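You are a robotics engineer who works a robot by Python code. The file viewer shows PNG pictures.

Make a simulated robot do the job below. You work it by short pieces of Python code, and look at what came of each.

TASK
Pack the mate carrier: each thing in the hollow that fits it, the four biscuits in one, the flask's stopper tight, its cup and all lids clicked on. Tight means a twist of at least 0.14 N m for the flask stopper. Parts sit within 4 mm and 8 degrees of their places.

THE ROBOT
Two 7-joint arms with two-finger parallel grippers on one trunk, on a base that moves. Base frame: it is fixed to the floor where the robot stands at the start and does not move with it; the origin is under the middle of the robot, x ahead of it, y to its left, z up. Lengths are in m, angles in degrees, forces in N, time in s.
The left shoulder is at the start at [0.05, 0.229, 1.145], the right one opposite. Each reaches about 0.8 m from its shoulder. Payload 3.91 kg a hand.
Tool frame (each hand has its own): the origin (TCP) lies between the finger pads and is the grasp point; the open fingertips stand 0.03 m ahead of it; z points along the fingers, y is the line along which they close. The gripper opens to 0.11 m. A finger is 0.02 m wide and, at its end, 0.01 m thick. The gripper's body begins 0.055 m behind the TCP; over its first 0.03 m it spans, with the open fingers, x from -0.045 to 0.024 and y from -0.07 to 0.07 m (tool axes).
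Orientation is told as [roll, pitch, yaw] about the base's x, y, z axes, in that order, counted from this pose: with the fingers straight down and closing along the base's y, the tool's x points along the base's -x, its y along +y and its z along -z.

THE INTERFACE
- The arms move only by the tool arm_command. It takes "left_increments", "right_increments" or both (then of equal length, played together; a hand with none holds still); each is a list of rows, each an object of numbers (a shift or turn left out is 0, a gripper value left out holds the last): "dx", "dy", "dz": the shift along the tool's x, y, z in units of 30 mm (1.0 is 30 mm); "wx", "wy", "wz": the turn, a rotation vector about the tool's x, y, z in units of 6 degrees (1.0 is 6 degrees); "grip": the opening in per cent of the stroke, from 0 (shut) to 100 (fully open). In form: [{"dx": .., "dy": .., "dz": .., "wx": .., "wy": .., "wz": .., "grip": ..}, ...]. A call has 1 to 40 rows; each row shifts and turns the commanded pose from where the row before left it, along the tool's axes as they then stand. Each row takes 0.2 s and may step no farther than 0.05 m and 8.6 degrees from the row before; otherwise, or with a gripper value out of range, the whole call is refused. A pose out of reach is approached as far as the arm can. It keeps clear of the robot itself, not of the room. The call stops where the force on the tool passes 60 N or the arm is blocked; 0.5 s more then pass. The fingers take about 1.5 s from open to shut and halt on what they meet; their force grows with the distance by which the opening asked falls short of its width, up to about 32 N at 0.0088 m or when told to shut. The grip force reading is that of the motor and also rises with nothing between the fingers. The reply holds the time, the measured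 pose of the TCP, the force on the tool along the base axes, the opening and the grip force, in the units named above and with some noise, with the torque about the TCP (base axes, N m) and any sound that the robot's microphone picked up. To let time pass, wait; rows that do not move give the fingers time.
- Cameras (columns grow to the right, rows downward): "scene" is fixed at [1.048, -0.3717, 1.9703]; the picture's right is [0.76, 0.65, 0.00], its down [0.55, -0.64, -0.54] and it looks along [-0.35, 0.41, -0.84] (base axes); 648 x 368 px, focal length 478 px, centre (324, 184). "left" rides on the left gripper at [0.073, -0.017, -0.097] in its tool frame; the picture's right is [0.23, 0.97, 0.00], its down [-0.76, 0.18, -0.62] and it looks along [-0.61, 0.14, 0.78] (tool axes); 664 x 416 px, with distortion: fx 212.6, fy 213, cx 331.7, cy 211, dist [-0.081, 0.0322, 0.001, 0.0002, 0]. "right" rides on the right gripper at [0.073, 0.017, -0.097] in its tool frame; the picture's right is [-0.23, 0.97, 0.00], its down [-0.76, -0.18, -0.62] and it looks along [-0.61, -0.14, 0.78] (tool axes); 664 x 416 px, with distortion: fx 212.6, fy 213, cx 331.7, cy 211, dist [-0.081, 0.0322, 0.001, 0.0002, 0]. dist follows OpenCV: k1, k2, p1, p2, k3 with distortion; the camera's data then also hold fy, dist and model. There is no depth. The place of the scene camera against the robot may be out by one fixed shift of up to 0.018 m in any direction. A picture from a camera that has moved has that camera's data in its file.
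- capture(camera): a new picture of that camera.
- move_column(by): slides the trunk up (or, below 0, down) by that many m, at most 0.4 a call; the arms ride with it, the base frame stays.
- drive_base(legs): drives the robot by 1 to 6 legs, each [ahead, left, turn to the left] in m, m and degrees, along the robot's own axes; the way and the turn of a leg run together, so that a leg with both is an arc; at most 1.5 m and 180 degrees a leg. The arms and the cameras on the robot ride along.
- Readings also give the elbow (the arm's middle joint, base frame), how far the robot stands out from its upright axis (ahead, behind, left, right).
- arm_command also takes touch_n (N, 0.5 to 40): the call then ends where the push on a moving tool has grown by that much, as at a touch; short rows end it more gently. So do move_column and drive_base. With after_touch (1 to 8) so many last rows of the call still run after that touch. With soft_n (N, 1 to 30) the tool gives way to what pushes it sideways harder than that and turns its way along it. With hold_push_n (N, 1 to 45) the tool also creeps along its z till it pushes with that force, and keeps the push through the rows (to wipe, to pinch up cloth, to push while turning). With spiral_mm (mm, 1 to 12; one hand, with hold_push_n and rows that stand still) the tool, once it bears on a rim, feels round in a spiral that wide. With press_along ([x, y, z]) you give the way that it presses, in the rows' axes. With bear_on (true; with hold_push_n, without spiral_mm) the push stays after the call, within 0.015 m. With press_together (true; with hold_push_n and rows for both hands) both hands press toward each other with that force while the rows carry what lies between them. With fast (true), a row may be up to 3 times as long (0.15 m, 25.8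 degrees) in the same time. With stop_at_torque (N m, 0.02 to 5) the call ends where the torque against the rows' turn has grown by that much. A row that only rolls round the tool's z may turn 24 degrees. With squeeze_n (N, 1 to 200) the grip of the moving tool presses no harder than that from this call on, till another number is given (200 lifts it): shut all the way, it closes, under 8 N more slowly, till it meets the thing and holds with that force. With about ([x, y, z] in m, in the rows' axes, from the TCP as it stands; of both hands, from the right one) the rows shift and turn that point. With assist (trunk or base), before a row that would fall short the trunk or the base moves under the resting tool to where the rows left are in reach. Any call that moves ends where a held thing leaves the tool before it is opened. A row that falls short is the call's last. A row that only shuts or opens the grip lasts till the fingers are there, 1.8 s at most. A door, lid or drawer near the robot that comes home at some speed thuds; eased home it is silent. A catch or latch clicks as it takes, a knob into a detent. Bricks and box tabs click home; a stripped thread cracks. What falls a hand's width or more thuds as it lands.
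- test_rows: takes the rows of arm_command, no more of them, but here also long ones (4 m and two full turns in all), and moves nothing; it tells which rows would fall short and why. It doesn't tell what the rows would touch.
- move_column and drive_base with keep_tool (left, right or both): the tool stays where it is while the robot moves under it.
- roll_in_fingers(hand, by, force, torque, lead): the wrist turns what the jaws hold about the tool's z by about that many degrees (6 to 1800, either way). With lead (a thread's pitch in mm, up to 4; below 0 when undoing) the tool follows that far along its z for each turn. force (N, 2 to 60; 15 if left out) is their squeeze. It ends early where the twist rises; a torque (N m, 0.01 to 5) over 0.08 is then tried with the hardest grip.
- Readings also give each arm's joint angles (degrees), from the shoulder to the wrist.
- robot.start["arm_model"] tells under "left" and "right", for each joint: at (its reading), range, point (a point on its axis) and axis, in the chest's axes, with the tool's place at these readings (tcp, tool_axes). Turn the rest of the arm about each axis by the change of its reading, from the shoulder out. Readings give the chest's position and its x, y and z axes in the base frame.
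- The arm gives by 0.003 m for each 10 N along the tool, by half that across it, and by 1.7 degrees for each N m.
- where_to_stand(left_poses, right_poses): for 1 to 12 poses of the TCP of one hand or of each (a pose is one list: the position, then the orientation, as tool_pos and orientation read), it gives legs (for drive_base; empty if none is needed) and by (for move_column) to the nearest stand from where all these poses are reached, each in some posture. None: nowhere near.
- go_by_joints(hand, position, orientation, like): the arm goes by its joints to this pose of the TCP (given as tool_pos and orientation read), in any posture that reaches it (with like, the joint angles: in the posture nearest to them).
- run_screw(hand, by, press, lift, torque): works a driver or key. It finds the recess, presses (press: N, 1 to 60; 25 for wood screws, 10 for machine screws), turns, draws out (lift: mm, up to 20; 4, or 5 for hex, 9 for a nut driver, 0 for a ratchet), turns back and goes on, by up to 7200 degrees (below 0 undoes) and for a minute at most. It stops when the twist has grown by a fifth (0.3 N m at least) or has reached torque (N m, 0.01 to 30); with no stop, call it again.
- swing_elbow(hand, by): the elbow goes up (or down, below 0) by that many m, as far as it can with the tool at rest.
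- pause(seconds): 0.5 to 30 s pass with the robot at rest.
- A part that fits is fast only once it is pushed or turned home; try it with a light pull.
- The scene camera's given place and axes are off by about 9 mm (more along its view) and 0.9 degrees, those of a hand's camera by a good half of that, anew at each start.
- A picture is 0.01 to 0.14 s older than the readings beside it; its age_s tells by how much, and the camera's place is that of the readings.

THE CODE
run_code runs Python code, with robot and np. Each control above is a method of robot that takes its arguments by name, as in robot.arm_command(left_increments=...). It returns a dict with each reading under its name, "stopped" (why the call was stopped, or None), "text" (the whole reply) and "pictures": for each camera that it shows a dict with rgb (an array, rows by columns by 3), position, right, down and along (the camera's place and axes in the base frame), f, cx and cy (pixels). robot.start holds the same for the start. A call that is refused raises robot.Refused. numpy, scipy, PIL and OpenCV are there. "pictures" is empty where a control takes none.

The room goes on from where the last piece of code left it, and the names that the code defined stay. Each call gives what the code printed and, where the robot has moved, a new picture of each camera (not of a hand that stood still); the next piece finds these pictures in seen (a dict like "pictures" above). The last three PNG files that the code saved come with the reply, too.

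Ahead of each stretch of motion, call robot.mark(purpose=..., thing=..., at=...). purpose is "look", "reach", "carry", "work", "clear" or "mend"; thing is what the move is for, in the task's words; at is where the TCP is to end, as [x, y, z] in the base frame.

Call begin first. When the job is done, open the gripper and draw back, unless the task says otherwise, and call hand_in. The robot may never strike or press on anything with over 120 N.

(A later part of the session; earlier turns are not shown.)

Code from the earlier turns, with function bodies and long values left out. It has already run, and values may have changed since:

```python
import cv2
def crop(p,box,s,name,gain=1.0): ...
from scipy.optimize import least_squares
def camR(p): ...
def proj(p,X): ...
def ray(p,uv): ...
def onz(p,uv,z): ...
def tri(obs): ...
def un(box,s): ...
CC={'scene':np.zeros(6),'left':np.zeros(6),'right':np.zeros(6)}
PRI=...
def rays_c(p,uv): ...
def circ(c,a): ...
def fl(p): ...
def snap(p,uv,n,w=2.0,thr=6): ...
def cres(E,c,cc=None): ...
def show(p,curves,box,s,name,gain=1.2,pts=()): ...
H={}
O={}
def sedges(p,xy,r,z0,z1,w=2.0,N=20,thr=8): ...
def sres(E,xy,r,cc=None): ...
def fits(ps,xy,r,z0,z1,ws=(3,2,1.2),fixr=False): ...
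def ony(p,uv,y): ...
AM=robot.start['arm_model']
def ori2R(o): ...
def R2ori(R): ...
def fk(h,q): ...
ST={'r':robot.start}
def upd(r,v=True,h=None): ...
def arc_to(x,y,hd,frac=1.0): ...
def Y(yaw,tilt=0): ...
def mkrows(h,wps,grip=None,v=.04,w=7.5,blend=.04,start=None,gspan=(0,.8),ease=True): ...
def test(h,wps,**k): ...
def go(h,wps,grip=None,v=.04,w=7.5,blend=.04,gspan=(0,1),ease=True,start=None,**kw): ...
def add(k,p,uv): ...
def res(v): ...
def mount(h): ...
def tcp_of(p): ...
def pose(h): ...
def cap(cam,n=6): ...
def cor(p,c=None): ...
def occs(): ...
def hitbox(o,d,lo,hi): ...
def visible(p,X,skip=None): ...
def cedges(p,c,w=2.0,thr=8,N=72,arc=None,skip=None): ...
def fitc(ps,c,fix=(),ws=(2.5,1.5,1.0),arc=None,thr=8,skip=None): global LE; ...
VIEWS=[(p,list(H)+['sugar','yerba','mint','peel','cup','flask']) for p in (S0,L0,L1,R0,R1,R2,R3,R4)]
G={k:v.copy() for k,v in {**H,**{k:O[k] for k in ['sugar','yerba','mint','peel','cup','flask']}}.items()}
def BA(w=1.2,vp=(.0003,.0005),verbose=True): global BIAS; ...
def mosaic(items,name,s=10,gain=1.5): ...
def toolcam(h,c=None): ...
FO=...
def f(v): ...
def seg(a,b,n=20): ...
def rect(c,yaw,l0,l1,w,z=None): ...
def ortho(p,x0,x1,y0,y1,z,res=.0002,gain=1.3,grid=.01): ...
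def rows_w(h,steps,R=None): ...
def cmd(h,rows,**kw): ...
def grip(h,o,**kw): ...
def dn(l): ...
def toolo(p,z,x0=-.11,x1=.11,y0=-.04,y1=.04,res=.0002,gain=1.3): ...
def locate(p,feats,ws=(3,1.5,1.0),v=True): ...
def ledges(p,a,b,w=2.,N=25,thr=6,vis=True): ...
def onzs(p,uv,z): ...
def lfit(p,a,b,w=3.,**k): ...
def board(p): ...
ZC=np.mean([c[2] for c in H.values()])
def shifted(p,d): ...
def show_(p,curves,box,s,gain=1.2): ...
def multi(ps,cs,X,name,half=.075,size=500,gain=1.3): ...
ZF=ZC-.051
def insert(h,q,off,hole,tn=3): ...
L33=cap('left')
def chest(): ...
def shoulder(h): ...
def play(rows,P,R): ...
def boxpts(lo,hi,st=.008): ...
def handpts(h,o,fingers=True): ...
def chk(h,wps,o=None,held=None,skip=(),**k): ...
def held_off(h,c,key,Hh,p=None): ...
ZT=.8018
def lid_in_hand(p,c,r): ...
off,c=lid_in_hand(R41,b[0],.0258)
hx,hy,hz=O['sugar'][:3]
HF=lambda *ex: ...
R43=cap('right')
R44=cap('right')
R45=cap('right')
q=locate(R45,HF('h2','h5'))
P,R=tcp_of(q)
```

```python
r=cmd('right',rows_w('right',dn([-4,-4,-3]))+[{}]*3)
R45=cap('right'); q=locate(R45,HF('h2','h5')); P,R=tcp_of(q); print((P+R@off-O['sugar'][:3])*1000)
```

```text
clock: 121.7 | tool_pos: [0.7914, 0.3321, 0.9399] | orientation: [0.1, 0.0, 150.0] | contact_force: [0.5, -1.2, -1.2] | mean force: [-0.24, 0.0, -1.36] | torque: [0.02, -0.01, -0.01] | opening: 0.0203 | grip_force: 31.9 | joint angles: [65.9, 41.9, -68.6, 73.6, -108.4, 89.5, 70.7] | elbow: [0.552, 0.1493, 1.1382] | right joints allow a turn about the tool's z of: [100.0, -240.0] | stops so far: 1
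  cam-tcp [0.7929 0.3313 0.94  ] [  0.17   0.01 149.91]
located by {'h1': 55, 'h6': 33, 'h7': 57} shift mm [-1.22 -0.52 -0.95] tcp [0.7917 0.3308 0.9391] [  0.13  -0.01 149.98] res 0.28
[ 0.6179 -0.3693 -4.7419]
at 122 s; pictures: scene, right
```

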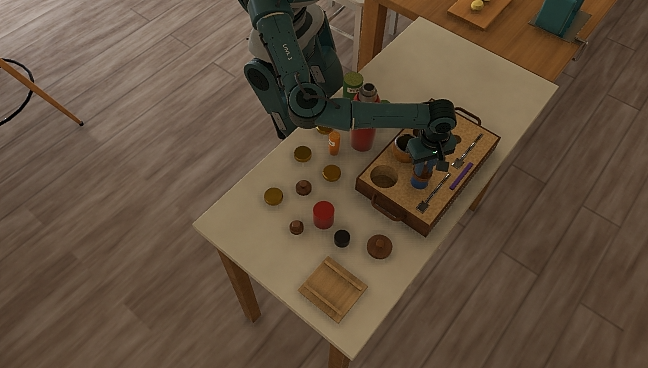

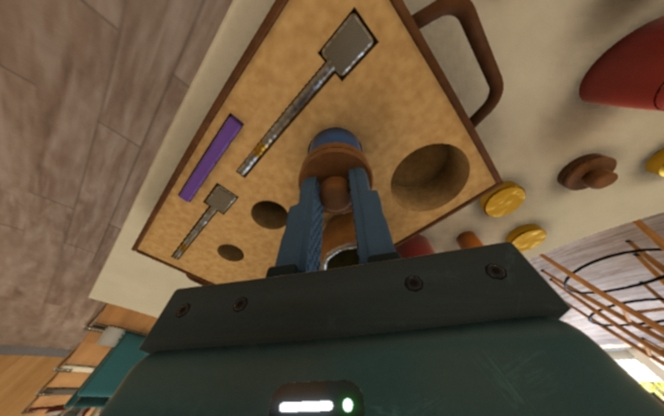

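```python
r=cmd('right',rows_w('right',[[-.0006,.0003,-.002]]+dn([1]*5)),touch_n=3)
robot.mark(purpose='clear',thing='sugar tin lid',at=[.80,.25,.97])
grip('right',.04)
O['sugar']=np.r_[H['h5'][:2],.921,.026]
P,R=pose('right')
go('right',[(P+[0,0,.035],None),([.80,.26,.97],Y(160))],v=.03,blend=.02)
R46=cap('right')
mosaic([(L33,(195,140,265,220)),(L33,(395,175,465,255))],'a.png',11,1.6)
```

```text
clock: 123.1 | tool_pos: [0.7913, 0.332, 0.9352] | orientation: [0.0, 0.1, 150.0] | contact_force: [-0.5, -1.3, 1.0] | torque: [-0.05, -0.01, 0.02] | opening: 0.0203 | grip_force: 31.7 | joint angles: [65.5, 41.7, -68.7, 73.3, -108.6, 88.9, 70.6] | elbow: [0.5525, 0.1509, 1.1404] | right joints allow a turn about the tool's z of: [100.0, -240.0] | stops so far: 1
  cam-tcp [0.7923 0.331  0.9351] [  0.02   0.18 149.97]
clock: 123.9 | tool_pos: [0.7913, 0.3323, 0.9351] | orientation: [0.0, 0.1, 150.0] | contact_force: [-0.1, -0.4, 3.7] | mean force: [-0.5, -0.38, 3.06] | torque: [-0.01, 0.04, 0.0] | opening: 0.0401 | grip_force: 0.1 | joint angles: [65.5, 41.7, -68.7, 73.3, -108.6, 88.9, 70.6] | elbow: [0.5525, 0.1509, 1.1404] | right joints allow a turn about the tool's z of: [100.0, -240.0] | stops so far: 1
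  cam-tcp [0.7922 0.3313 0.9348] [ -0.02   0.2  149.98]
clock: 125.6 | tool_pos: [0.7991, 0.2598, 0.9681] | orientation: [-0.2, 0.2, 160.0] | contact_force: [-0.5, 0.6, 0.1] | torque: [0.0, 0.03, 0.0] | opening: 0.0397 | grip_force: 0.0 | joint angles: [67.8, 49.7, -67.0, 73.0, -105.2, 91.0, 52.6] | elbow: [0.5379, 0.1124, 1.1581] | right joints allow a turn about the tool's z of: [120.0, -220.0] | stops so far: 1
  rows 6 err mm [-1.  -1.3 -1.6] deg [ 0.02 -0.14 -0.04]
at 126 s; pictures: scene, right, a.png
```

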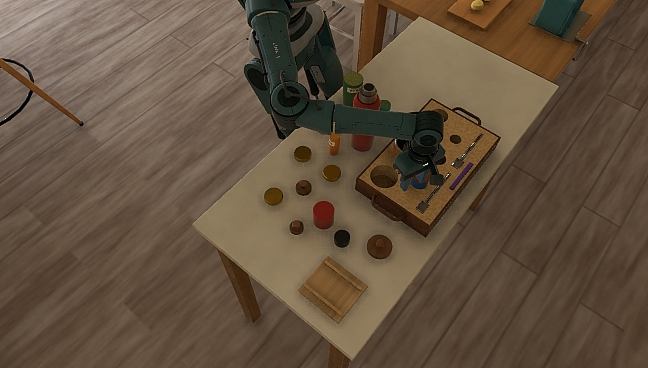

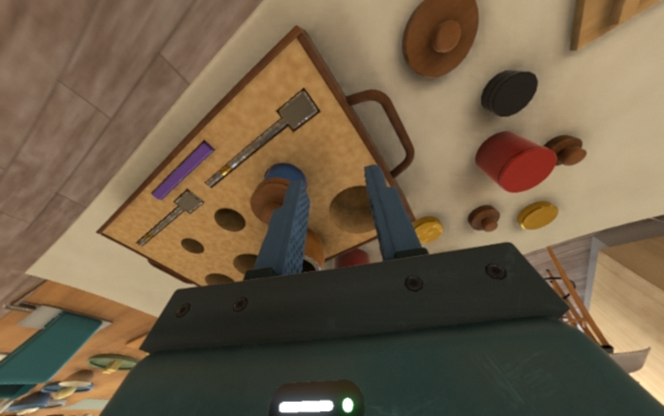

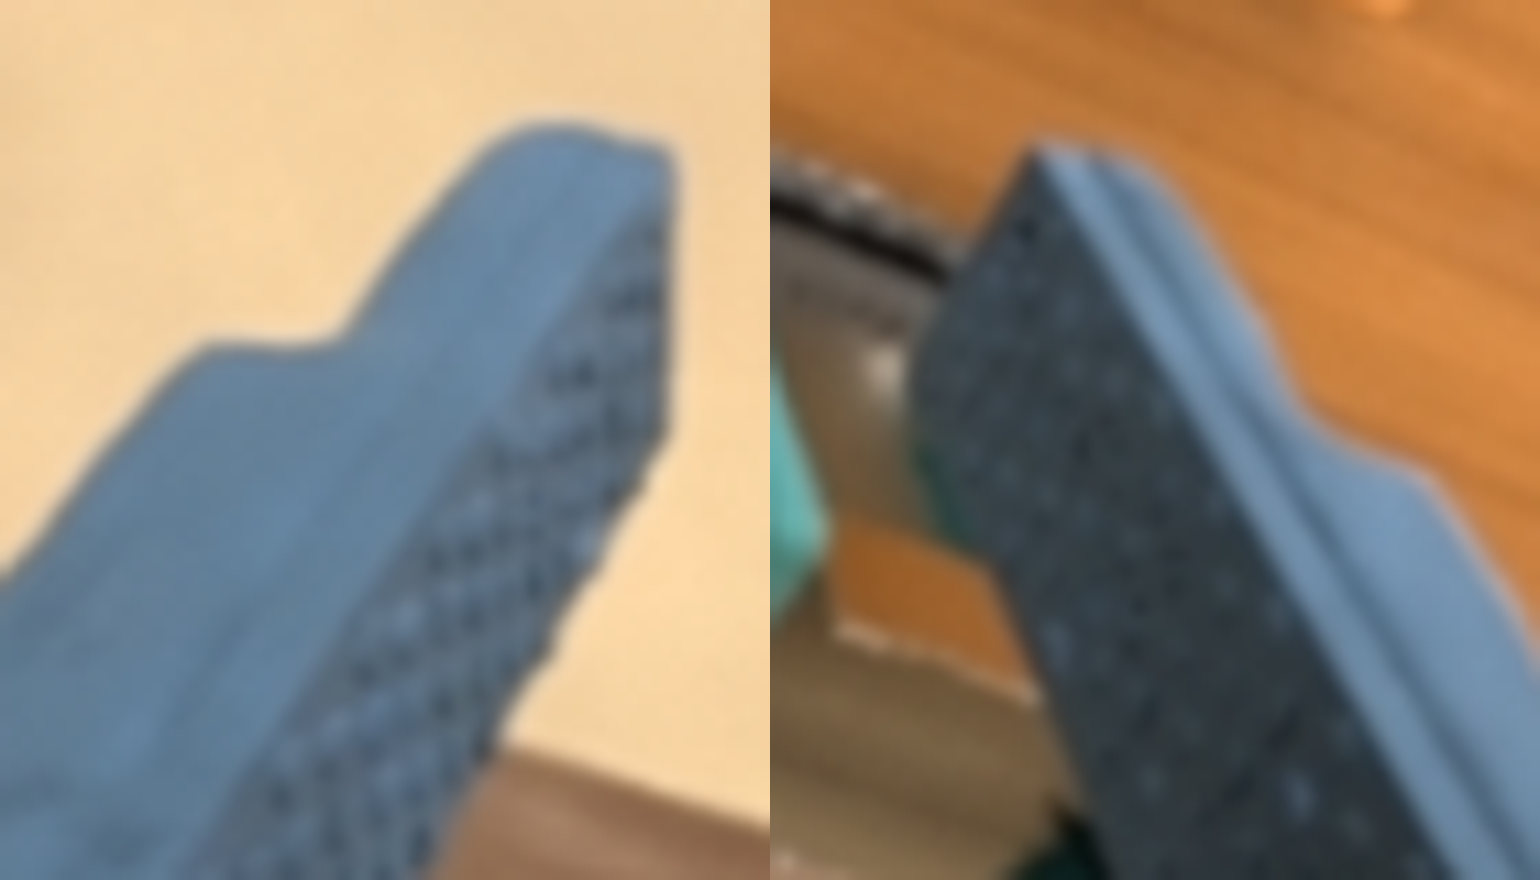

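```python
la=un((195,140),11); lb=un((325,175),11)
FOL=[(1,-1,.11,la(679,148)),(-1,-1,.11,la(671,435)),(1,1,.11,lb(1036,135)),(-1,1,.11,lb(908,357))]
def fres(h,c=None):
    t=toolcam(h,c); return np.concatenate([proj(t,[sx*.00956,sy*(o/2+.001),.02745])[0]-uv for sx,sy,o,uv in (FO if h=='right' else FOL)])
print(fres('left'),fres('right'))
def BA(w=1.2,vp=(.0006,.0005),verbose=True):
    ks=list(G); obs=[]
    for i,(p,fs) in enumerate(VIEWS):
        for k in fs:
            pp=shifted(p,camR(p).T@p.get('dv',np.zeros(6))[:3]); E=cedges(pp,G[k],w,N=48,skip=k)
            if len(E['sc'])>=16: obs.append((i,ks.index(k),E))
    nv=len(VIEWS); VP=np.array([vp[0]]*3+[vp[1]]*3); hs=[i for i,k in enumerate(ks) if k[0]=='h']; pk=[]
    for i in range(nv):
        oo=[(j,o) for j,o in enumerate(obs) if o[0]==i]
        if oo: pk.append((i,np.concatenate([o[2]['d'] for j,o in oo]),np.concatenate([o[2]['sc'] for j,o in oo]),np.concatenate([[o[1]]*len(o[2]['sc']) for j,o in oo]),np.concatenate([[j]*len(o[2]['sc']) for j,o in oo]),camR(VIEWS[i][0])))
    cams=list(CC); ish=np.array([k[0]=='h' for k in ks]); memo={}
    def fr(h,c):
        k=(h,c.tobytes())
        if k not in memo: memo[k]=fres(h,c)/.3
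        return memo[k]
    def res(v):
        C=v[:18].reshape(3,6); bb=v[18:21]; Dv=v[21:21+6*nv].reshape(-1,6); X=v[21+6*nv:21+6*nv+4*len(ks)].reshape(-1,4); bo=v[21+6*nv+4*len(ks):]; r=[]
        for i,d,sc,ki,oj,R in pk:
            p=VIEWS[i][0]; ci=cams.index(p['cam']); c=C[ci]+Dv[i]; o=p['position']+R.T@c[:3]; D=d@(cv2.Rodrigues(c[3:].copy())[0].T@R); x=X[ki]
            Q=o+D*((x[:,2]-o[2])/D[:,2])[:,None]
            e=((np.hypot(Q[:,0]-x[:,0],Q[:,1]-x[:,1])-x[:,3])*sc-bb[ci]*ish[ki]-bo[oj])/.4
            r.append(np.sign(e)*np.sqrt(np.log1p(e*e/.6)*.6))
        r+= [(Dv/VP).ravel(),bo/.2,bb/.3]+[C[i]/PRI[c] for i,c in enumerate(cams)]+[(X[hs,2]-.8594)/.0001,fr('left',C[1]),fr('right',C[2])]
        return np.concatenate(r)
    v0=np.r_[np.concatenate(list(CC.values())),np.zeros(3),np.concatenate([p.get('dv',np.zeros(6)) for p,_ in VIEWS]),np.concatenate([G[k] for k in ks]),np.zeros(len(obs))]
    xs=np.full(len(v0),.001); xs[18:21]=.3; xs[-len(obs):]=.3
    s=least_squares(res,v0,x_scale=xs,max_nfev=12); v=s.x; sd=np.sqrt(np.diag(np.linalg.inv(s.jac.T@s.jac)))
    for i,c in enumerate(cams): CC[c]=v[6*i:6*i+6].copy()
    for (p,_),d in zip(VIEWS,v[21:21+6*nv].reshape(-1,6)): p['dv']=d.copy()
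    for k,x in zip(ks,v[21+6*nv:21+6*nv+4*len(ks)].reshape(-1,4)): G[k]=x.copy()
    for k in H: H[k]=G[k].copy()
    if verbose:
        for i,c in enumerate(cams): print(c,(CC[c][:3]*1000).round(2),np.degrees(CC[c][3:]).round(3),(sd[6*i:6*i+6]*1000).round(2))
        print('bias',v[18:21],'last view',VIEWS[-1][0]['dv']*1000); print({k:G[k].round(4).tolist() for k in ks})
BA(2)
print(fres('left'))
yx,yy,yz=G['yerba'][:3]
robot.mark(purpose='reach',thing='yerba tin',at=[yx,yy,.912])
W=[([yx+.005,yy+.03,1.0],Y(-56)),([yx,yy,.96],Y(-60))]
test('left',W)
if chk('left',W,o=.11):
    go('left',W,grip=.08)
    L47=cap('left'); P,R=tcp_of(L47)
    c=fitc([L47],G['yerba'],fix=(3,),skip='yerba',ws=(4,2,1)); print(c,R.T@(c[0][:3]-P))
    multi([L47],[c[0],np.r_[c[0][:2],ZT,.03]],c[0][:3]-[0,0,.02],'a.png',size=800,half=.06)
```

```text
[-4.2262 -0.2281 -3.6547 -0.3991 -2.5051  0.741  -2.4946  1.6181] [ 0.0093  0.3222 -0.2868  0.6953 -0.5387  0.6202 -0.2638  0.1536  0.0447  0.2348 -0.0663  0.4915  0.332   0.6836 -0.4174  0.3047]
scene [-2.24 15.3  13.59] [-0.304  0.389 -0.37 ] [2.06 2.24 1.34 1.69 1.55 0.87]
left [-4.02  0.8  -1.75] [ 0.061 -0.222  0.01 ] [0.17 0.2  0.25 1.09 0.78 0.68]
right [-1.84 -1.42 -2.44] [-0.238 -0.191  0.012] [0.11 0.12 0.18 0.55 0.52 0.56]
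bias [-0.1072 -0.2716 -0.2842] last view [ 0.0217 -0.0331  0.0052  0.0084  0.0075  0.014 ]
{'h1': [0.7084, 0.2814, 0.8594, 0.0382], 'h2': [0.7055, 0.3834, 0.8594, 0.0348], 'h3': [0.703, 0.4783, 0.8595, 0.0312], 'h4': [0.7006, 0.5634, 0.8594, 0.0276], 'h5': [0.791, 0.3307, 0.8595, 0.0241], 'h6': [0.7882, 0.4306, 0.8594, 0.0207], 'h7': [0.7857, 0.5206, 0.8593, 0.0172], 'sugar': [0.4258, 0.1359, 0.8929, 0.0214], 'yerba': [0.4463, 0.466, 0.9173, 0.0294], 'mint': [0.5632, 0.4708, 0.8854, 0.0183], 'peel': [0.5246, 0.2878, 0.8792, 0.0155], 'cup': [0.6524, 0.093, 0.8557, 0.0283], 'flask': [0.5655, 0.3706, 1.0382, 0.0132]}
[-0.186  -0.3389  0.0743 -0.643  -0.0544  0.1893 -0.1024  0.9343]
18 left hand would fall short: row 11, 12, 13, 14, 15, 16, 17, 18 (row 11: joint 1, 2 at its end (1 is at the shoulder); short by 0.017 m and 2.0 degrees; another posture of the arm reaches the last pose; with assist the robot looks for a place from which the rows are in reach)
reach 0.283..0.432 {'yerba': 28}
clock: 128.3 | tool_pos: [0.4684, 0.6571, 1.0663] | orientation: [-0.1, -0.1, -33.8] | contact_force: [-0.2, -0.7, -1.0] | torque: [0.03, 0.02, -0.04] | opening: 0.0799 | grip_force: 0.1 | joint angles: [-66.5, 146.7, 72.9, 131.7, 102.5, -74.4, 47.7] | elbow: [0.408, 0.9431, 1.3332] | left hand out of reach, approached as far as the arm can: row 11 (row 11: joint 1, 2 at its end (1 is at the shoulder); short by 0.017 m and 2.0 degrees) | left joints allow a turn about the tool's z of: [220.0, -120.0] | stops so far: 1
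  rows 18 err mm [ 21.9 191.2 109. ] deg [-0.06 -0.01 26.09]
(array([0.4483, 0.4612, 0.911 , 0.0294]), 0.2, 63) [-0.0927 -0.1737  0.1581]
at 128 s; pictures: scene, left, a.png
```

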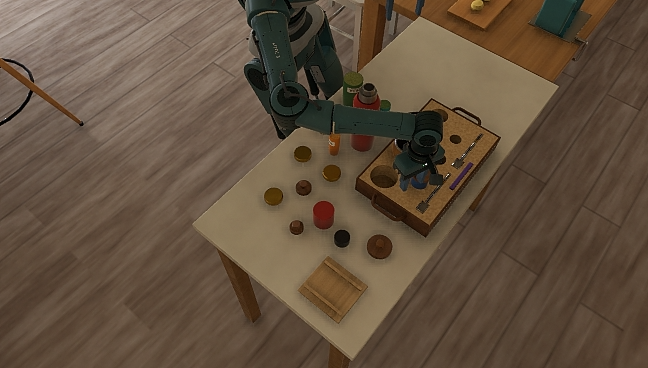

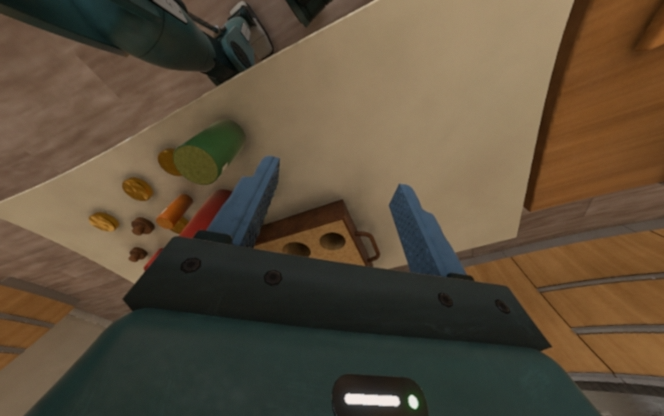

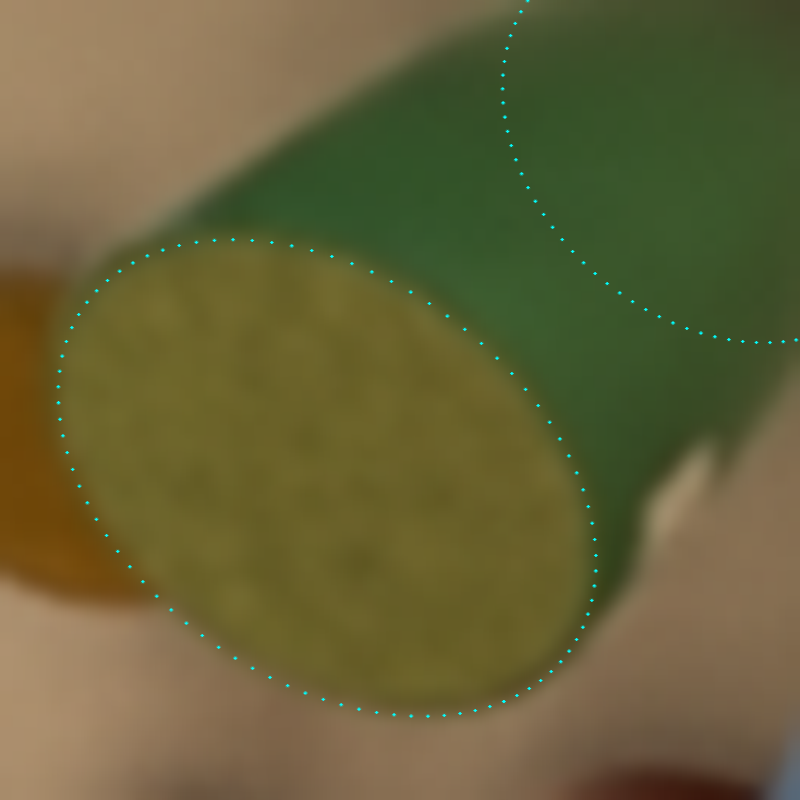

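```python
def fkw(h,q):
    c,Rc=chest(); P,R,J=fk(h,q); return c+Rc@P,Rc@R,c+J@Rc.T
def ik(h,P,R,q0,ez=None,wq=1e-5):
    lim=np.array(AM[h]['range']); q0=np.clip(np.array(q0,float),lim[:,0]+.1,lim[:,1]-.1)
    def f(q):
        p,r,J=fkw(h,q); return np.r_[p-P,.2*cv2.Rodrigues(R.T@r)[0].ravel(),wq*(q-q0),0 if ez is None else .1*(J[3,2]-ez)]
    s=least_squares(f,q0,bounds=(lim[:,0],lim[:,1]),x_scale=30,max_nfev=60); return s.x,np.linalg.norm(s.fun[:6]),fkw(h,s.x)[2][3]
qc=np.array(ST['r']['left_joint angles']); print(fkw('left',qc)[0])
def Hor(az,tilt,up=False):
    R=Y(az,90-tilt); return R@np.diag([-1.,-1,1]) if up else R
fx,fy=G['flask'][:2]
for seed in ([100,45,-90,110,100,-80,40],[100,45,-90,110,-80,80,-140]):
  print()
  for n,P,R in [('mid',[.45,.62,1.06],Y(-45)),('yerba',[yx,yy,.912],Y(-60)),('h3',[.703,.478,.92],Y(-60)),('h4',[.70,.563,.888],Y(-60)),('B1',[.447,.339,.835],Y(-60)),('flask',[fx,fy,.96],Hor(-35,5)),('h1',[.708,.281,.968],Hor(-35,5)),('flaskU',[fx,fy,.96],Hor(-35,5,True)),('h1U',[.708,.281,.968],Hor(-35,5,True))]:
    q,e,el=ik('left',np.array(P),R,seed,ez=1.2 if n=='mid' else 1.15 if n in('yerba','h3','h4','B1') else 1.08); print(n,q.round(0),round(e,4),el)
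    seed=q
    if n=='mid':
        for t in np.linspace(0,1,7):
            p,r,J=fkw('left',qc+t*(q-qc)); print('    ',p,r[:,2],J[3])
```

```text
[0.4699 0.6574 1.0686]

mid [  83.   26.  -80.  133.   90. -100.   49.] 0.0 [0.4492 0.9165 1.2001]
     [0.4699 0.6574 1.0686] [ 0.0005 -0.0019 -1.    ] [0.4079 0.942  1.3346]
     [0.4857 0.8198 1.0999] [ 0.0679  0.1833 -0.9807] [0.2836 1.0028 1.3707]
     [0.4474 0.901  1.0974] [ 0.0643  0.0933 -0.9936] [0.1786 1.0364 1.3189]
     [0.4362 0.8809 1.0595] [ 0.0826 -0.1611 -0.9835] [0.1533 1.0457 1.2158]
     [0.4598 0.7876 1.0427] [ 0.0415 -0.3719 -0.9273] [0.2222 1.0311 1.1311]
     [0.4672 0.6794 1.0561] [-0.056  -0.3408 -0.9385] [0.344  0.9891 1.1227]
     [0.45 0.62 1.06] [-0.  0. -1.] [0.4492 0.9165 1.2001]
yerba [  75.   -4. -105.  108.   72.  -82.   43.] 0.0 [0.4954 0.7587 1.15  ]
h3 [ 73. -17. -88.  43.  74. -83. -11.] 0.0 [0.4919 0.6882 1.1501]
h4 [ 75.  -2. -97.  57.  81. -77. -11.] 0.0 [0.4944 0.7702 1.1499]
B1 [  49.  -23. -100.   75.   52.  -87.   30.] 0.0061 [0.4298 0.6466 1.0489]
flask [  62.   -4. -119.  100.  -35.  -69.  107.] 0.0 [0.4667 0.7559 1.0799]
h1 [  58.  -22. -105.   56.  -37.  -40.  111.] 0.0 [0.4548 0.6572 1.0801]
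flaskU [-23. -23. -40. 100.  27. -18. 121.] 0.0005 [0.1297 0.5881 0.969 ]
h1U [ 23. -23. -51.  62.  12.  -7. 172.] 0.0355 [0.3434 0.6319 0.9803]

mid [  83.   26.  -80.  133.  -90.  100. -131.] 0.0 [0.4492 0.9165 1.2001]
     [0.4699 0.6574 1.0686] [ 0.0005 -0.0019 -1.    ] [0.4079 0.942  1.3346]
     [0.5994 0.7612 1.1465] [ 0.6662 -0.1248 -0.7352] [0.2836 1.0028 1.3707]
     [0.6099 0.823  1.2419] [ 0.9192 -0.3176 -0.2326] [0.1786 1.0364 1.3189]
     [0.5583 0.7826 1.2692] [ 0.7247 -0.6786  0.1198] [0.1533 1.0457 1.2158]
     [0.4824 0.6711 1.2306] [ 0.1601 -0.9852  0.061 ] [0.2221 1.0312 1.1311]
     [0.4164 0.5951 1.1339] [-0.3235 -0.7844 -0.5291] [0.344  0.9891 1.1227]
     [0.45 0.62 1.06] [-0.  0. -1.] [0.4492 0.9165 1.2001]
yerba [  75.   -4. -105.  108. -108.   82. -137.] 0.0 [0.4954 0.7588 1.1499]
h3 [  85.  -13. -109.   60.  -92.   70. -172.] 0.0349 [0.5047 0.7171 1.1994]
h4 [  87.   -2. -116.   70.  -92.   62. -172.] 0.0358 [0.5035 0.7779 1.2053]
B1 [  49.  -23. -100.   75. -128.   87. -150.] 0.0061 [0.4299 0.6466 1.049 ]
flask [  98.  -23. -126.  106. -164.   74.  -56.] 0.081 [0.4969 0.6643 1.2607]
h1 [  78.  -23. -111.   62. -164.   35.  -93.] 0.077 [0.4904 0.6606 1.1686]
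flaskU [ -23.  -23.  -40.  100. -153.   18.  -59.] 0.0005 [0.1297 0.5881 0.969 ]
h1U [  24.  -23.  -51.   60. -164.    6.  -10.] 0.0361 [0.3478 0.6327 0.9825]
at 128 s; pictures: none, as the robot has not moved
```

```python
Pt=np.array([.455,.63,1.05]); P0=fkw('left',qc)[0]; best=None
for ez in (1.12,1.16,1.2,1.25,1.3,1.35,1.4):
    q,e,el=ik('left',Pt,Y(-45),[100,45,-90,110,100,-80,40],ez=ez)
    X=np.array([fkw('left',qc+t*(q-qc))[0] for t in np.linspace(0,1,21)]); dev=np.linalg.norm(X[:,None]-seg(P0,Pt)[None],axis=2).min(1).max()
    print(ez,q.round(0),round(e,4),round(dev,3),X[:,2].min().round(3),X[:,1].min().round(3))
q,e,el=ik('left',Pt,Y(-45),[100,45,-90,110,100,-80,40],ez=1.25)
try:
    upd(robot.go_by_joints(hand='left',position=Pt.tolist(),orientation=[0,0,-45],like=q.tolist()),h='left')
except robot.Refused as e: print('refused',e)
```

```text
1.12 [  66.   25.  -66.  133.   82. -114.   45.] 0.0 0.265 1.015 0.63
1.16 [  74.   27.  -74.  133.   85. -106.   46.] 0.0 0.258 1.026 0.63
1.2 [ 83.  29. -82. 133.  89. -98.  46.] 0.0 0.252 1.037 0.63
1.25 [ 94.  30. -92. 133.  93. -88.  46.] 0.0 0.245 1.05 0.63
1.3 [ 105.   28. -102.  133.   97.  -78.   45.] 0.0 0.239 1.05 0.621
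1.35 [ 116.   26. -111.  133.  101.  -68.   44.] 0.0 0.231 1.05 0.605
1.4 [ 126.   21. -121.  133.  107.  -57.   40.] 0.0 0.222 1.05 0.581
refused it found no way there; nothing moved
at 128 s; pictures: scene
```

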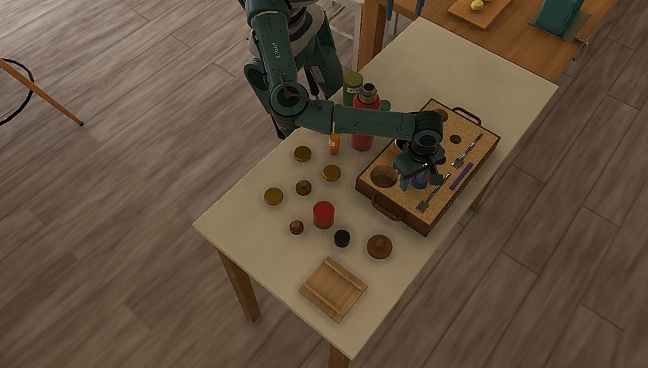

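```python
cands=[]
for y in (.70,.73,.76,.79,.82):
  for x in (.45,.50):
    Pt=np.array([x,y,1.06])
    q,e,el=ik('left',Pt,Y(-35),[100,45,-90,110,100,-80,40],ez=1.27)
    X=np.array([fkw('left',qc+t*(q-qc))[0] for t in np.linspace(0,1,21)]); dev=np.linalg.norm(X[:,None]-seg(P0,Pt)[None],axis=2).min(1).max()
    print(x,y,q.round(0),round(e,4),round(dev,3),X[:,2].min().round(3),X[:,1].min().round(3))
    if dev<.185 and e<.001 and q[3]<140: cands.append((Pt,q))
for Pt,q in cands[:3]:
    try:
        upd(robot.go_by_joints(hand='left',position=Pt.tolist(),orientation=[0,0,-35],like=q.tolist()),h='left'); break
    except robot.Refused as e: print('refused',Pt,e)
```

```text
0.45 0.7 [100.  46. -96. 138.  96. -86.  44.] 0.0 0.207 1.06 0.657
0.5 0.7 [ 99.  42. -96. 127.  96. -86.  37.] 0.0 0.229 1.055 0.657
0.45 0.73 [101.  53. -98. 138.  96. -86.  38.] 0.0 0.185 1.06 0.657
0.5 0.73 [100.  48. -98. 128.  96. -86.  32.] 0.0 0.206 1.054 0.657
0.45 0.76 [ 104.   59. -100.  138.   96.  -86.   31.] 0.0 0.165 1.058 0.657
0.5 0.76 [102.  54. -99. 128.  96. -86.  26.] 0.0 0.186 1.054 0.657
0.45 0.79 [ 107.   65. -104.  137.   96.  -86.   24.] 0.0 0.148 1.057 0.657
0.5 0.79 [ 103.   59. -102.  127.   96.  -86.   20.] 0.0 0.169 1.053 0.657
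0.45 0.82 [ 111.   71. -109.  136.   96.  -86.   17.] 0.0 0.136 1.056 0.657
0.5 0.82 [ 106.   63. -104.  126.   96.  -86.   14.] 0.0 0.154 1.052 0.657
clock: 134.1 | tool_pos: [0.4488, 0.7314, 1.0604] | orientation: [0.0, 0.1, -34.9] | contact_force: [0.4, 0.9, 0.1] | torque: [0.02, -0.03, -0.04] | opening: 0.0799 | grip_force: 0.1 | joint angles: [98.0, 52.7, -94.0, 138.1, 95.0, -88.0, 38.0] | elbow: [0.3435, 1.0119, 1.2575] | stops so far: 1
at 134 s; pictures: scene, left
```

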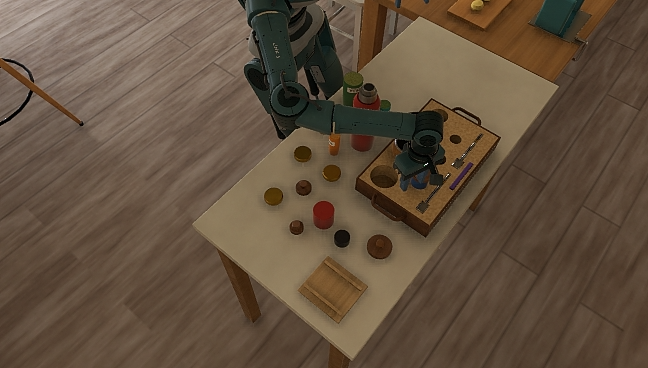

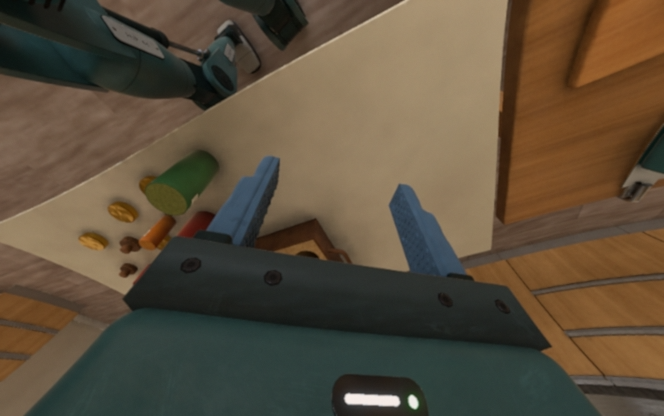

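```python
def test(h,wps,**k):
    rows=mkrows(h,wps,**k); t=robot.test_rows(**{h+'_increments':rows})['text']; print(len(rows),t); return 'every row' in t
W=[([yx+.003,yy+.025,.99],Y(-57)),([yx,yy,.96],Y(-60))]
test('left',W+[([yx,yy,.912],None),([yx,yy,1.0],None),([.703,.48,1.0],None),([.703,.478,.92],None)])
if chk('left',W,o=.08) and test('left',W):
    go('left',W)
    L48=cap('left'); P,R=tcp_of(L48)
    c=fitc([L48],G['yerba'],fix=(3,),skip='yerba',ws=(4,2,1)); print(c,R.T@(c[0][:3]-P))
    print(fitc([L48],G['yerba'],fix=(2,),skip='yerba',ws=(4,2,1)))
    multi([L48],[c[0],np.r_[c[0][:2],ZT,.03]],c[0][:3]-[0,0,.02],'a.png',size=800,half=.06)
```

```text
21 every row is in reach
reach 0.253..0.379 {'yerba': 18}
10 every row is in reach
clock: 136.5 | tool_pos: [0.4472, 0.4649, 0.961] | orientation: [0.3, 0.1, -60.1] | contact_force: [0.5, 0.3, -0.8] | torque: [-0.01, -0.02, 0.01] | opening: 0.0799 | grip_force: 0.0 | joint angles: [85.5, -5.5, -102.2, 110.3, 81.5, -80.8, 44.7] | elbow: [0.5027, 0.7538, 1.2033] | left joints allow a turn about the tool's z of: [210.0, -130.0] | stops so far: 1
  rows 10 err mm [ 1.7 -0.8  0.9] deg [ 0.27 -0.16 -0.18]
(array([0.4481, 0.4651, 0.9152, 0.0294]), 0.21, 56) [-0.0003 -0.0002  0.0457]
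(array([0.4474, 0.4658, 0.9173, 0.029 ]), 0.21, 56)
at 136 s; pictures: scene, left, a.png
```

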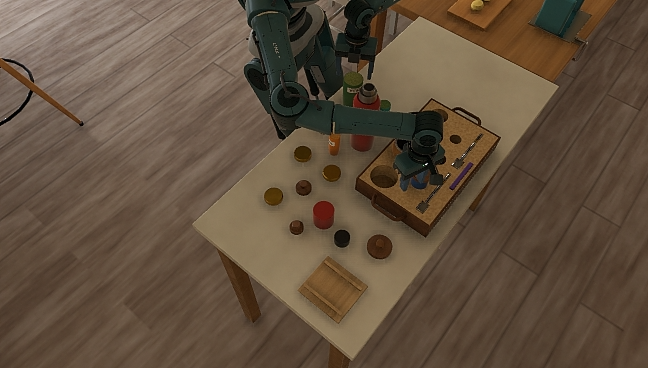

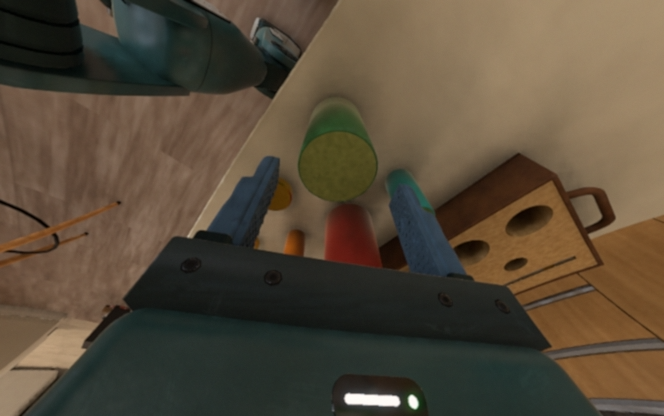

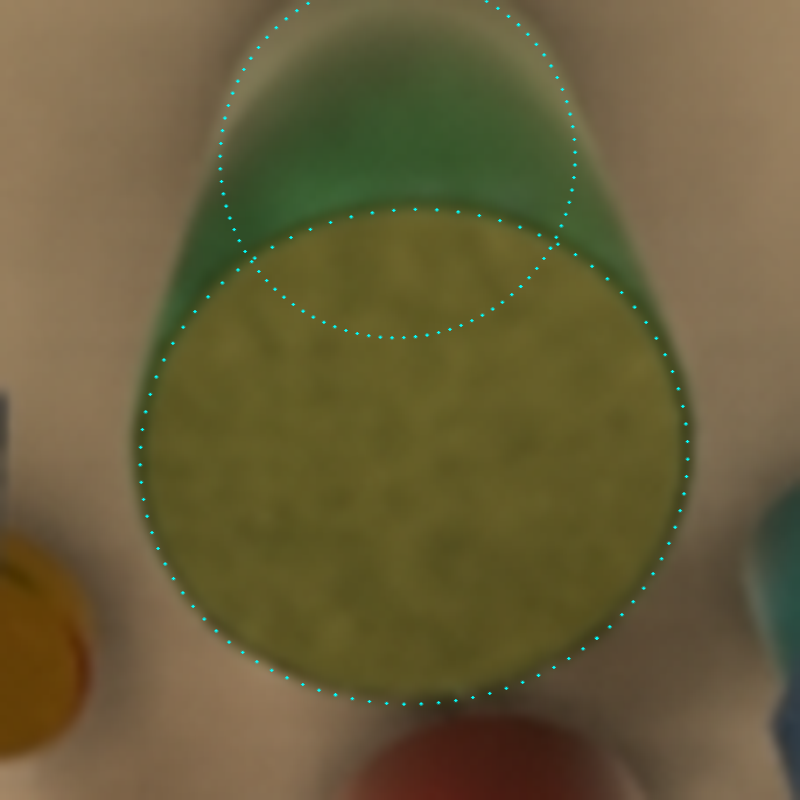

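```python
go('left',[([.447,.466,.912],Y(-60))],v=.02)
r=grip('left',0,squeeze_n=22)
cy_=G['yerba'].copy(); cy_[3]=.0288
off,L49=held_off('left',cy_,'yerba',.115); print(tcp_of(L49)[0])
O.pop('yerba'); P,R=pose('left'); hx,hy=H['h3'][:2]; zt=ZC+off[2]
W=[(P+[0,.0,.07],None),([.56,.515,zt+.05],Y(-60)),([hx,hy+.004,zt+.04],None),([hx,hy,zt+.009],None)]
robot.mark(purpose='carry',thing='yerba tin',at=[hx,hy,ZF+off[2]])
if chk('left',W,held=(.03,off[2]),blend=.03) and test('left',W) and .055<r['left_opening']<.065:
    go('left',W,blend=.03,v=.03)
    L50=cap('left'); q=locate(L50,HF('h2','h5','h3'),ws=(4,2,1))
    P,R=tcp_of(q); b=P+R@off; print(b,H['h3'])
    multi([cap('scene'),q],[np.r_[b,.03],H['h3']],b,'b.png',size=700,half=.05)
```

```text
clock: 137.8 | tool_pos: [0.4457, 0.4655, 0.9112] | orientation: [-0.2, 0.0, -60.0] | contact_force: [0.8, 0.5, 0.0] | torque: [0.0, -0.03, 0.0] | opening: 0.0799 | grip_force: 0.0 | joint angles: [80.7, -6.0, -108.5, 107.3, 75.8, -76.2, 44.2] | elbow: [0.5029, 0.7535, 1.1757] | left joints allow a turn about the tool's z of: [220.0, -150.0] | stops so far: 1
  rows 5 err mm [-0.5 -0.5 -0.6] deg [-0.11  0.26 -0.08]
clock: 139.4 | tool_pos: [0.4458, 0.4655, 0.9114] | orientation: [-0.2, -0.1, -60.1] | contact_force: [0.7, 0.9, 0.4] | mean force: [0.24, 0.12, 0.03] | torque: [0.01, 0.01, 0.0] | opening: 0.0592 | grip_force: 18.9 | joint angles: [80.7, -6.0, -108.5, 107.3, 75.8, -76.1, 44.2] | elbow: [0.4991, 0.7523, 1.1749] | left joints allow a turn about the tool's z of: [220.0, -150.0] | stops so far: 1
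  cam-tcp [0.4466 0.4655 0.9115] [ -0.28   0.   -60.1 ]
held (array([0.4468, 0.4649, 0.9177, 0.0288]), 0.12, 40) [-0.0006 -0.0002 -0.0062] [-0.0006 -0.0002  0.1088]
[0.4466 0.4655 0.9115]
reach 0.379..0.573 {'mint': 10, 'gourd': 24, 'carrier': 7}
12 every row is in reach
clock: 142.8 | tool_pos: [0.7019, 0.4798, 0.9779] | orientation: [0.2, -0.4, -59.5] | contact_force: [-0.5, -0.5, -2.5] | torque: [0.01, 0.02, -0.01] | opening: 0.0592 | grip_force: 19.5 | joint angles: [85.0, -15.0, -96.3, 48.9, 89.5, -82.7, -7.7] | elbow: [0.5037, 0.703, 1.2053] | left joints allow a turn about the tool's z of: [160.0, -180.0] | stops so far: 1
  rows 15 err mm [-0.1  2.  -0.2] deg [-0.26 -0.33  0.32]
located by {'h4': 60, 'h7': 60} shift mm [-0.77  0.11 -0.6 ] tcp [0.7021 0.4804 0.9763] [  0.15  -0.39 -59.68] res 0.3
[0.7029 0.4792 0.8676] [0.703  0.4783 0.8595 0.0312]
at 143 s; pictures: scene, left, b.png
```

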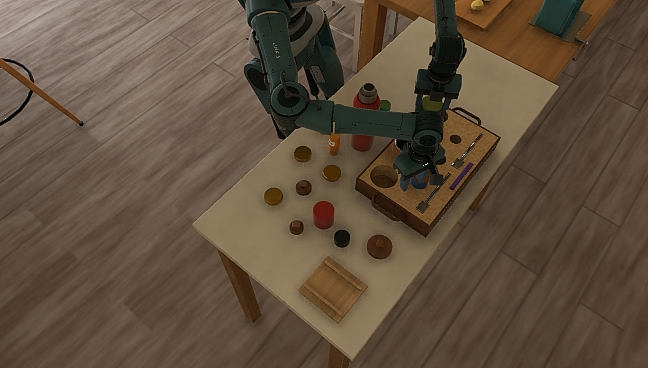

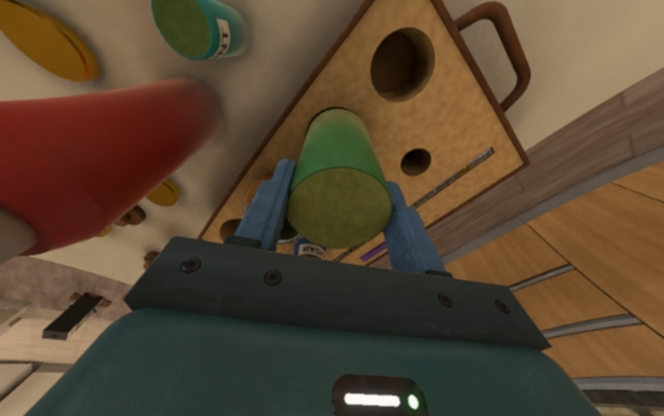

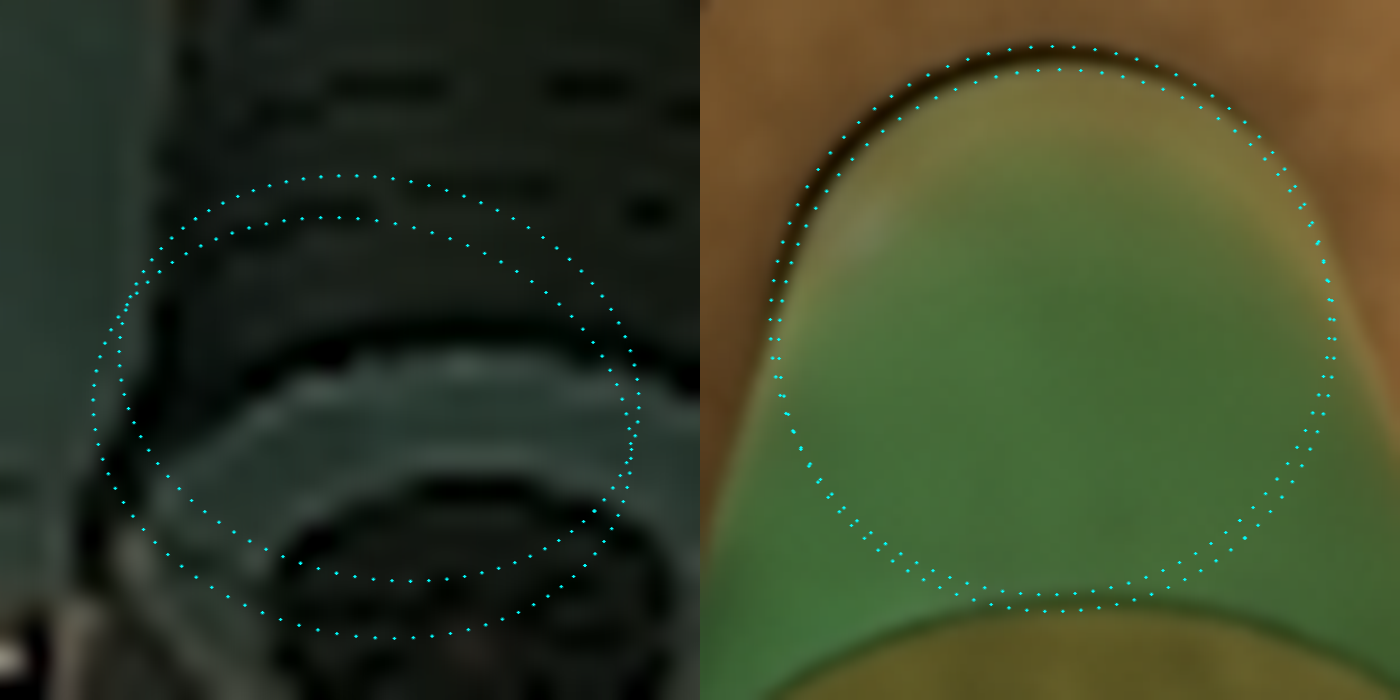

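```python
ZF=.8103
def insert(h,q,off,hole,tn=3):
    P,R=tcp_of(q); b=P+R@np.array(off); d=H[hole][:2]-b[:2]; gap=(b[2]-ZC)*1000; print('corr',d*1000,'gap',gap)
    a=max(gap-2.5,0)/3000
    st=[[d[0]*.6,d[1]*.6,-a],[d[0]*.4,d[1]*.4,-a],[0,0,-a]]+dn([1.5]*4+[3]+[5]*7+[3,2]+[1]*9+[-.5])
    return cmd(h,rows_w(h,st),touch_n=tn,after_touch=1)
off=off+[.0004,.0003,0]
r=insert('left',q,off,'h3',tn=4)
L51=cap('left'); q=locate(L51,HF('h2','h5','h3')); P,R=tcp_of(q); print(P+R@off)
```

```text
corr [ 0.0408 -1.4769] gap 8.156960682883184
clock: 148.5 | tool_pos: [0.7034, 0.4776, 0.9187] | orientation: [0.1, -0.4, -59.5] | contact_force: [-0.8, -1.2, -1.0] | torque: [0.02, 0.02, -0.01] | opening: 0.0592 | grip_force: 18.8 | joint angles: [79.3, -17.5, -100.4, 43.0, 88.1, -77.3, -10.1] | elbow: [0.4985, 0.6891, 1.1748] | left joints allow a turn about the tool's z of: [160.0, -180.0] | a touch in row 24; it went on from row 27 | stops so far: 1
  cam-tcp [0.7027 0.479  0.9196] [  0.2   -0.37 -59.67]
located by {'h4': 60, 'h7': 52} shift mm [-0.62 -0.53 -1.89] tcp [0.7021 0.4785 0.9178] [  0.2   -0.38 -59.66] res 0.25
[0.703  0.4779 0.809 ]
at 148 s; pictures: scene, left
```

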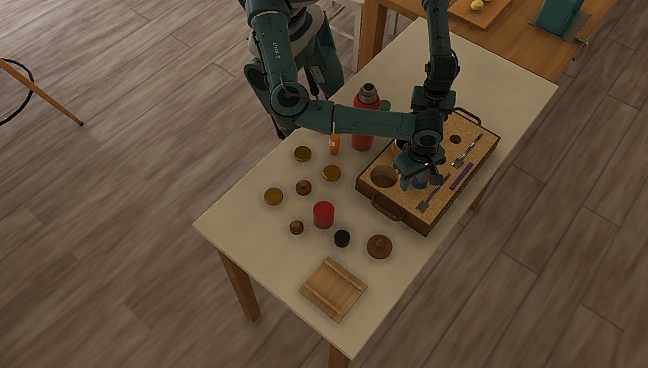

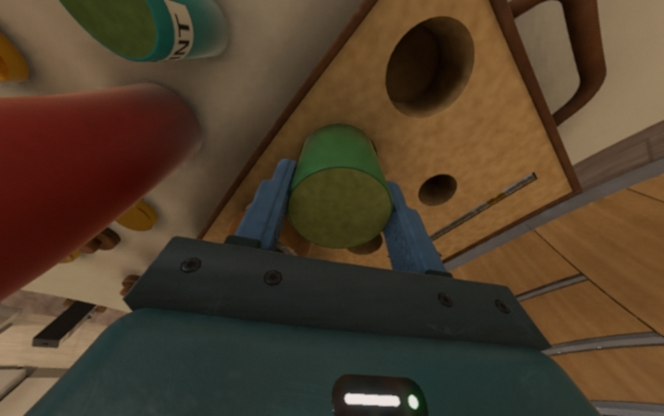

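```python
robot.mark(purpose='clear',thing='yerba tin',at=[.70,.48,.975])
grip('left',.074)
P,R=pose('left')
go('left',[(P+[0,0,.057],None)],v=.03)
O['yerba']=np.r_[H['h3'][:2],.925,.0288]
L52=cap('left'); q=locate(L52,HF('h2','h5','h3'))
print(fitc([q],O['yerba'],fix=(3,),skip='yerba'),fitc([q],O['yerba'],fix=(2,),skip='yerba')); Q52=q
RH=Hor(-62,5); FP=np.array([fx,fy,.962]); pre=FP-.085*RH[:,2]
WL=[([.66,.53,1.0],Hor(-50,75)),([.56,.52,.99],Hor(-50,25)),(pre,RH)]
print(chk('left',WL+[(FP,RH)],o=.11)); test('left',WL+[(FP,RH)])
seed=np.array(ST['r']['left_joint angles'])
for P,R in play(mkrows('left',WL+[(FP,RH)]),*pose('left'))[::2]:
    seed,e,el=ik('left',P,R,seed); print(P,seed.round(0),round(e,4),el)
```

```text
clock: 149.0 | tool_pos: [0.7035, 0.4777, 0.9187] | orientation: [0.1, -0.4, -59.5] | contact_force: [0.2, -1.4, -0.3] | mean force: [0.24, -0.09, -0.67] | torque: [0.01, -0.01, -0.03] | opening: 0.074 | grip_force: 0.1 | joint angles: [79.2, -17.6, -100.4, 42.9, 88.1, -77.3, -10.2] | elbow: [0.4985, 0.6891, 1.1748] | left joints allow a turn about the tool's z of: [160.0, -180.0] | stops so far: 1
  cam-tcp [0.7029 0.4791 0.9197] [  0.22  -0.38 -59.66]
clock: 150.4 | tool_pos: [0.7031, 0.4782, 0.9763] | orientation: [0.1, -0.4, -59.5] | contact_force: [-0.4, 0.4, -0.2] | torque: [0.03, 0.0, -0.03] | opening: 0.074 | grip_force: 0.1 | joint angles: [84.8, -15.5, -96.2, 48.1, 89.4, -82.7, -7.9] | elbow: [0.5012, 0.7012, 1.2034] | left joints allow a turn about the tool's z of: [160.0, -180.0] | stops so far: 1
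  rows 5 err mm [-0.5  0.3 -1.1] deg 
located by {'h4': 60, 'h6': 60, 'h7': 60} shift mm [ 0.15 -1.39 -0.44] tcp [0.7026 0.478  0.9752] [  0.08  -0.22 -59.61] res 0.38
(array([0.7038, 0.4779, 0.9239, 0.0288]), 0.15, 61) (array([0.7034, 0.4782, 0.925 , 0.0286]), 0.15, 61)
reach 0.320..0.566 {'mint': 24, 'flask': 14, 'yerba': 34}
True
17 every row is in reach
[0.6963 0.4867 0.9791] [ 85. -11. -95.  57.  88. -81.  -3.] 0.0 [0.5057 0.7268 1.2026]
[0.6648 0.5188 0.9944] [ 86.   6. -94.  83.  83. -73.  15.] 0.0 [0.4965 0.8152 1.2057]
[0.6358 0.5269 0.9972] [ 81.  17. -92. 102.  69. -62.  26.] 0.0 [0.4728 0.873  1.1849]
[0.6069 0.5247 0.9947] [ 73.  26. -90. 115.  50. -54.  35.] 0.0 [0.4411 0.9096 1.1448]
[0.5794 0.5193 0.9913] [ 60.  31. -88. 123.  27. -45.  42.] 0.0 [0.3987 0.9303 1.0938]
[0.5527 0.4996 0.9845] [ 45.  33. -84. 124.   8. -32.  44.] 0.0 [0.3525 0.9282 1.0409]
[0.5347 0.4545 0.9728] [ 34.  28. -81. 115.  -3. -14.  41.] 0.0 [0.3265 0.8961 0.9972]
[0.5518 0.3963 0.9645] [ 33.  16. -81. 105.  -5. -11.  40.] 0.0 [0.3459 0.8404 0.9787]
[0.5655 0.3706 0.962 ] [ 34.  11. -81.  99.  -6. -11.  41.] 0.0 [0.359  0.8145 0.9776]
at 150 s; pictures: scene, left
```

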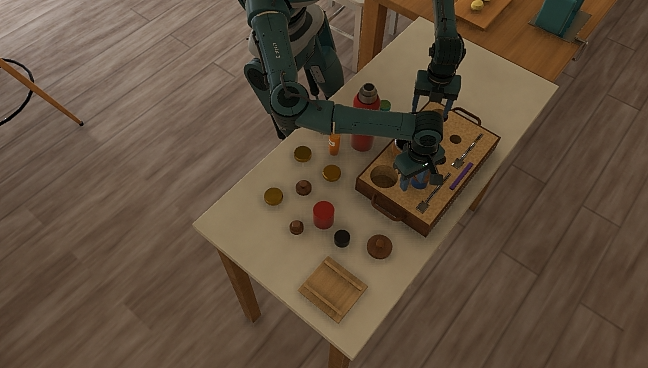

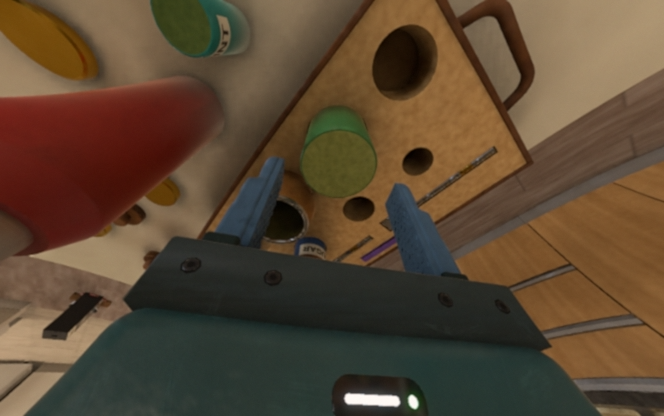

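```python
O['yerba']=np.array([.7034,.4781,.9248,.0288])
def go2(WL,WR,gl=None,gr=None,kl={},kr={},**kw):
    a=mkrows('left',WL,gl,**kl); b=mkrows('right',WR,gr,**kr); n=max(len(a),len(b))
    r=upd(robot.arm_command(left_increments=a+[{}]*(n-len(a)),right_increments=b+[{}]*(n-len(b)),**kw),h='left'); upd(r,h='right'); return r
lx,ly=O['Ly'][:2]
WR=[([lx,ly+.01,.935],Y(175)),([lx,ly,.872],Y(180))]
robot.mark(purpose='reach',thing='yerba tin lid',at=[lx,ly,.843])
if chk('right',WR) and test('right',WR+[([lx,ly,.843],None)]):
    go2(WL,WR,gl=.11,kl=dict(w=7,v=.03))
    R53=cap('right');L53=cap('left'); P,R=tcp_of(R53)
    a=fitc([R53],[lx,ly,ZT,.033],fix=(2,),skip='Ly',arc=(0,75),ws=(5,2,1)); print(a)
    b=fitc([R53],[a[0][0],a[0][1],.8142,.0328],fix=(2,),skip='Ly',ws=(2,1)); print(b,P)
    multi([R53],[a[0],b[0],np.r_[b[0][:2],.8306,.0105]],b[0][:3],'a.png',size=700,half=.05,gain=1.7)
```

```text
reach 0.512..0.574 {'kn': 15, 'Ly': 30, 'sugar': 24}
8 every row is in reach
clock: 154.0 | tool_pos: [0.5272, 0.4448, 0.9693] | orientation: [0.3, -85.1, -62.3] | contact_force: [0.0, -0.3, -0.8] | torque: [0.02, -0.01, 0.02] | opening: 0.1101 | grip_force: 0.0 | joint angles: [33.1, 26.7, -82.0, 113.6, -14.4, -10.4, 51.0] | elbow: [0.3245, 0.8898, 0.994] | left joints allow a turn about the tool's z of: [310.0, -210.0] | right joints allow a turn about the tool's z of: [160.0, -180.0] | stops so far: 1
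clock: 154.0 | tool_pos: [0.8179, 0.1277, 0.8722] | orientation: [-0.1, -0.1, 179.7] | contact_force: [-0.8, -0.3, 0.5] | torque: [0.02, 0.01, 0.0] | opening: 0.0397 | grip_force: 0.0 | joint angles: [61.1, 49.7, -67.9, 46.6, -103.0, 77.2, 7.2] | elbow: [0.5283, 0.109, 1.1344] | left joints allow a turn about the tool's z of: [310.0, -210.0] | right joints allow a turn about the tool's z of: [160.0, -180.0] | stops so far: 1
(array([0.8176, 0.129 , 0.8018, 0.0326]), 0.11, 72)
(array([0.8178, 0.1291, 0.8142, 0.0329]), 0.12, 40) [0.8175 0.1282 0.8718]
at 154 s; pictures: scene, right, left, a.png
```

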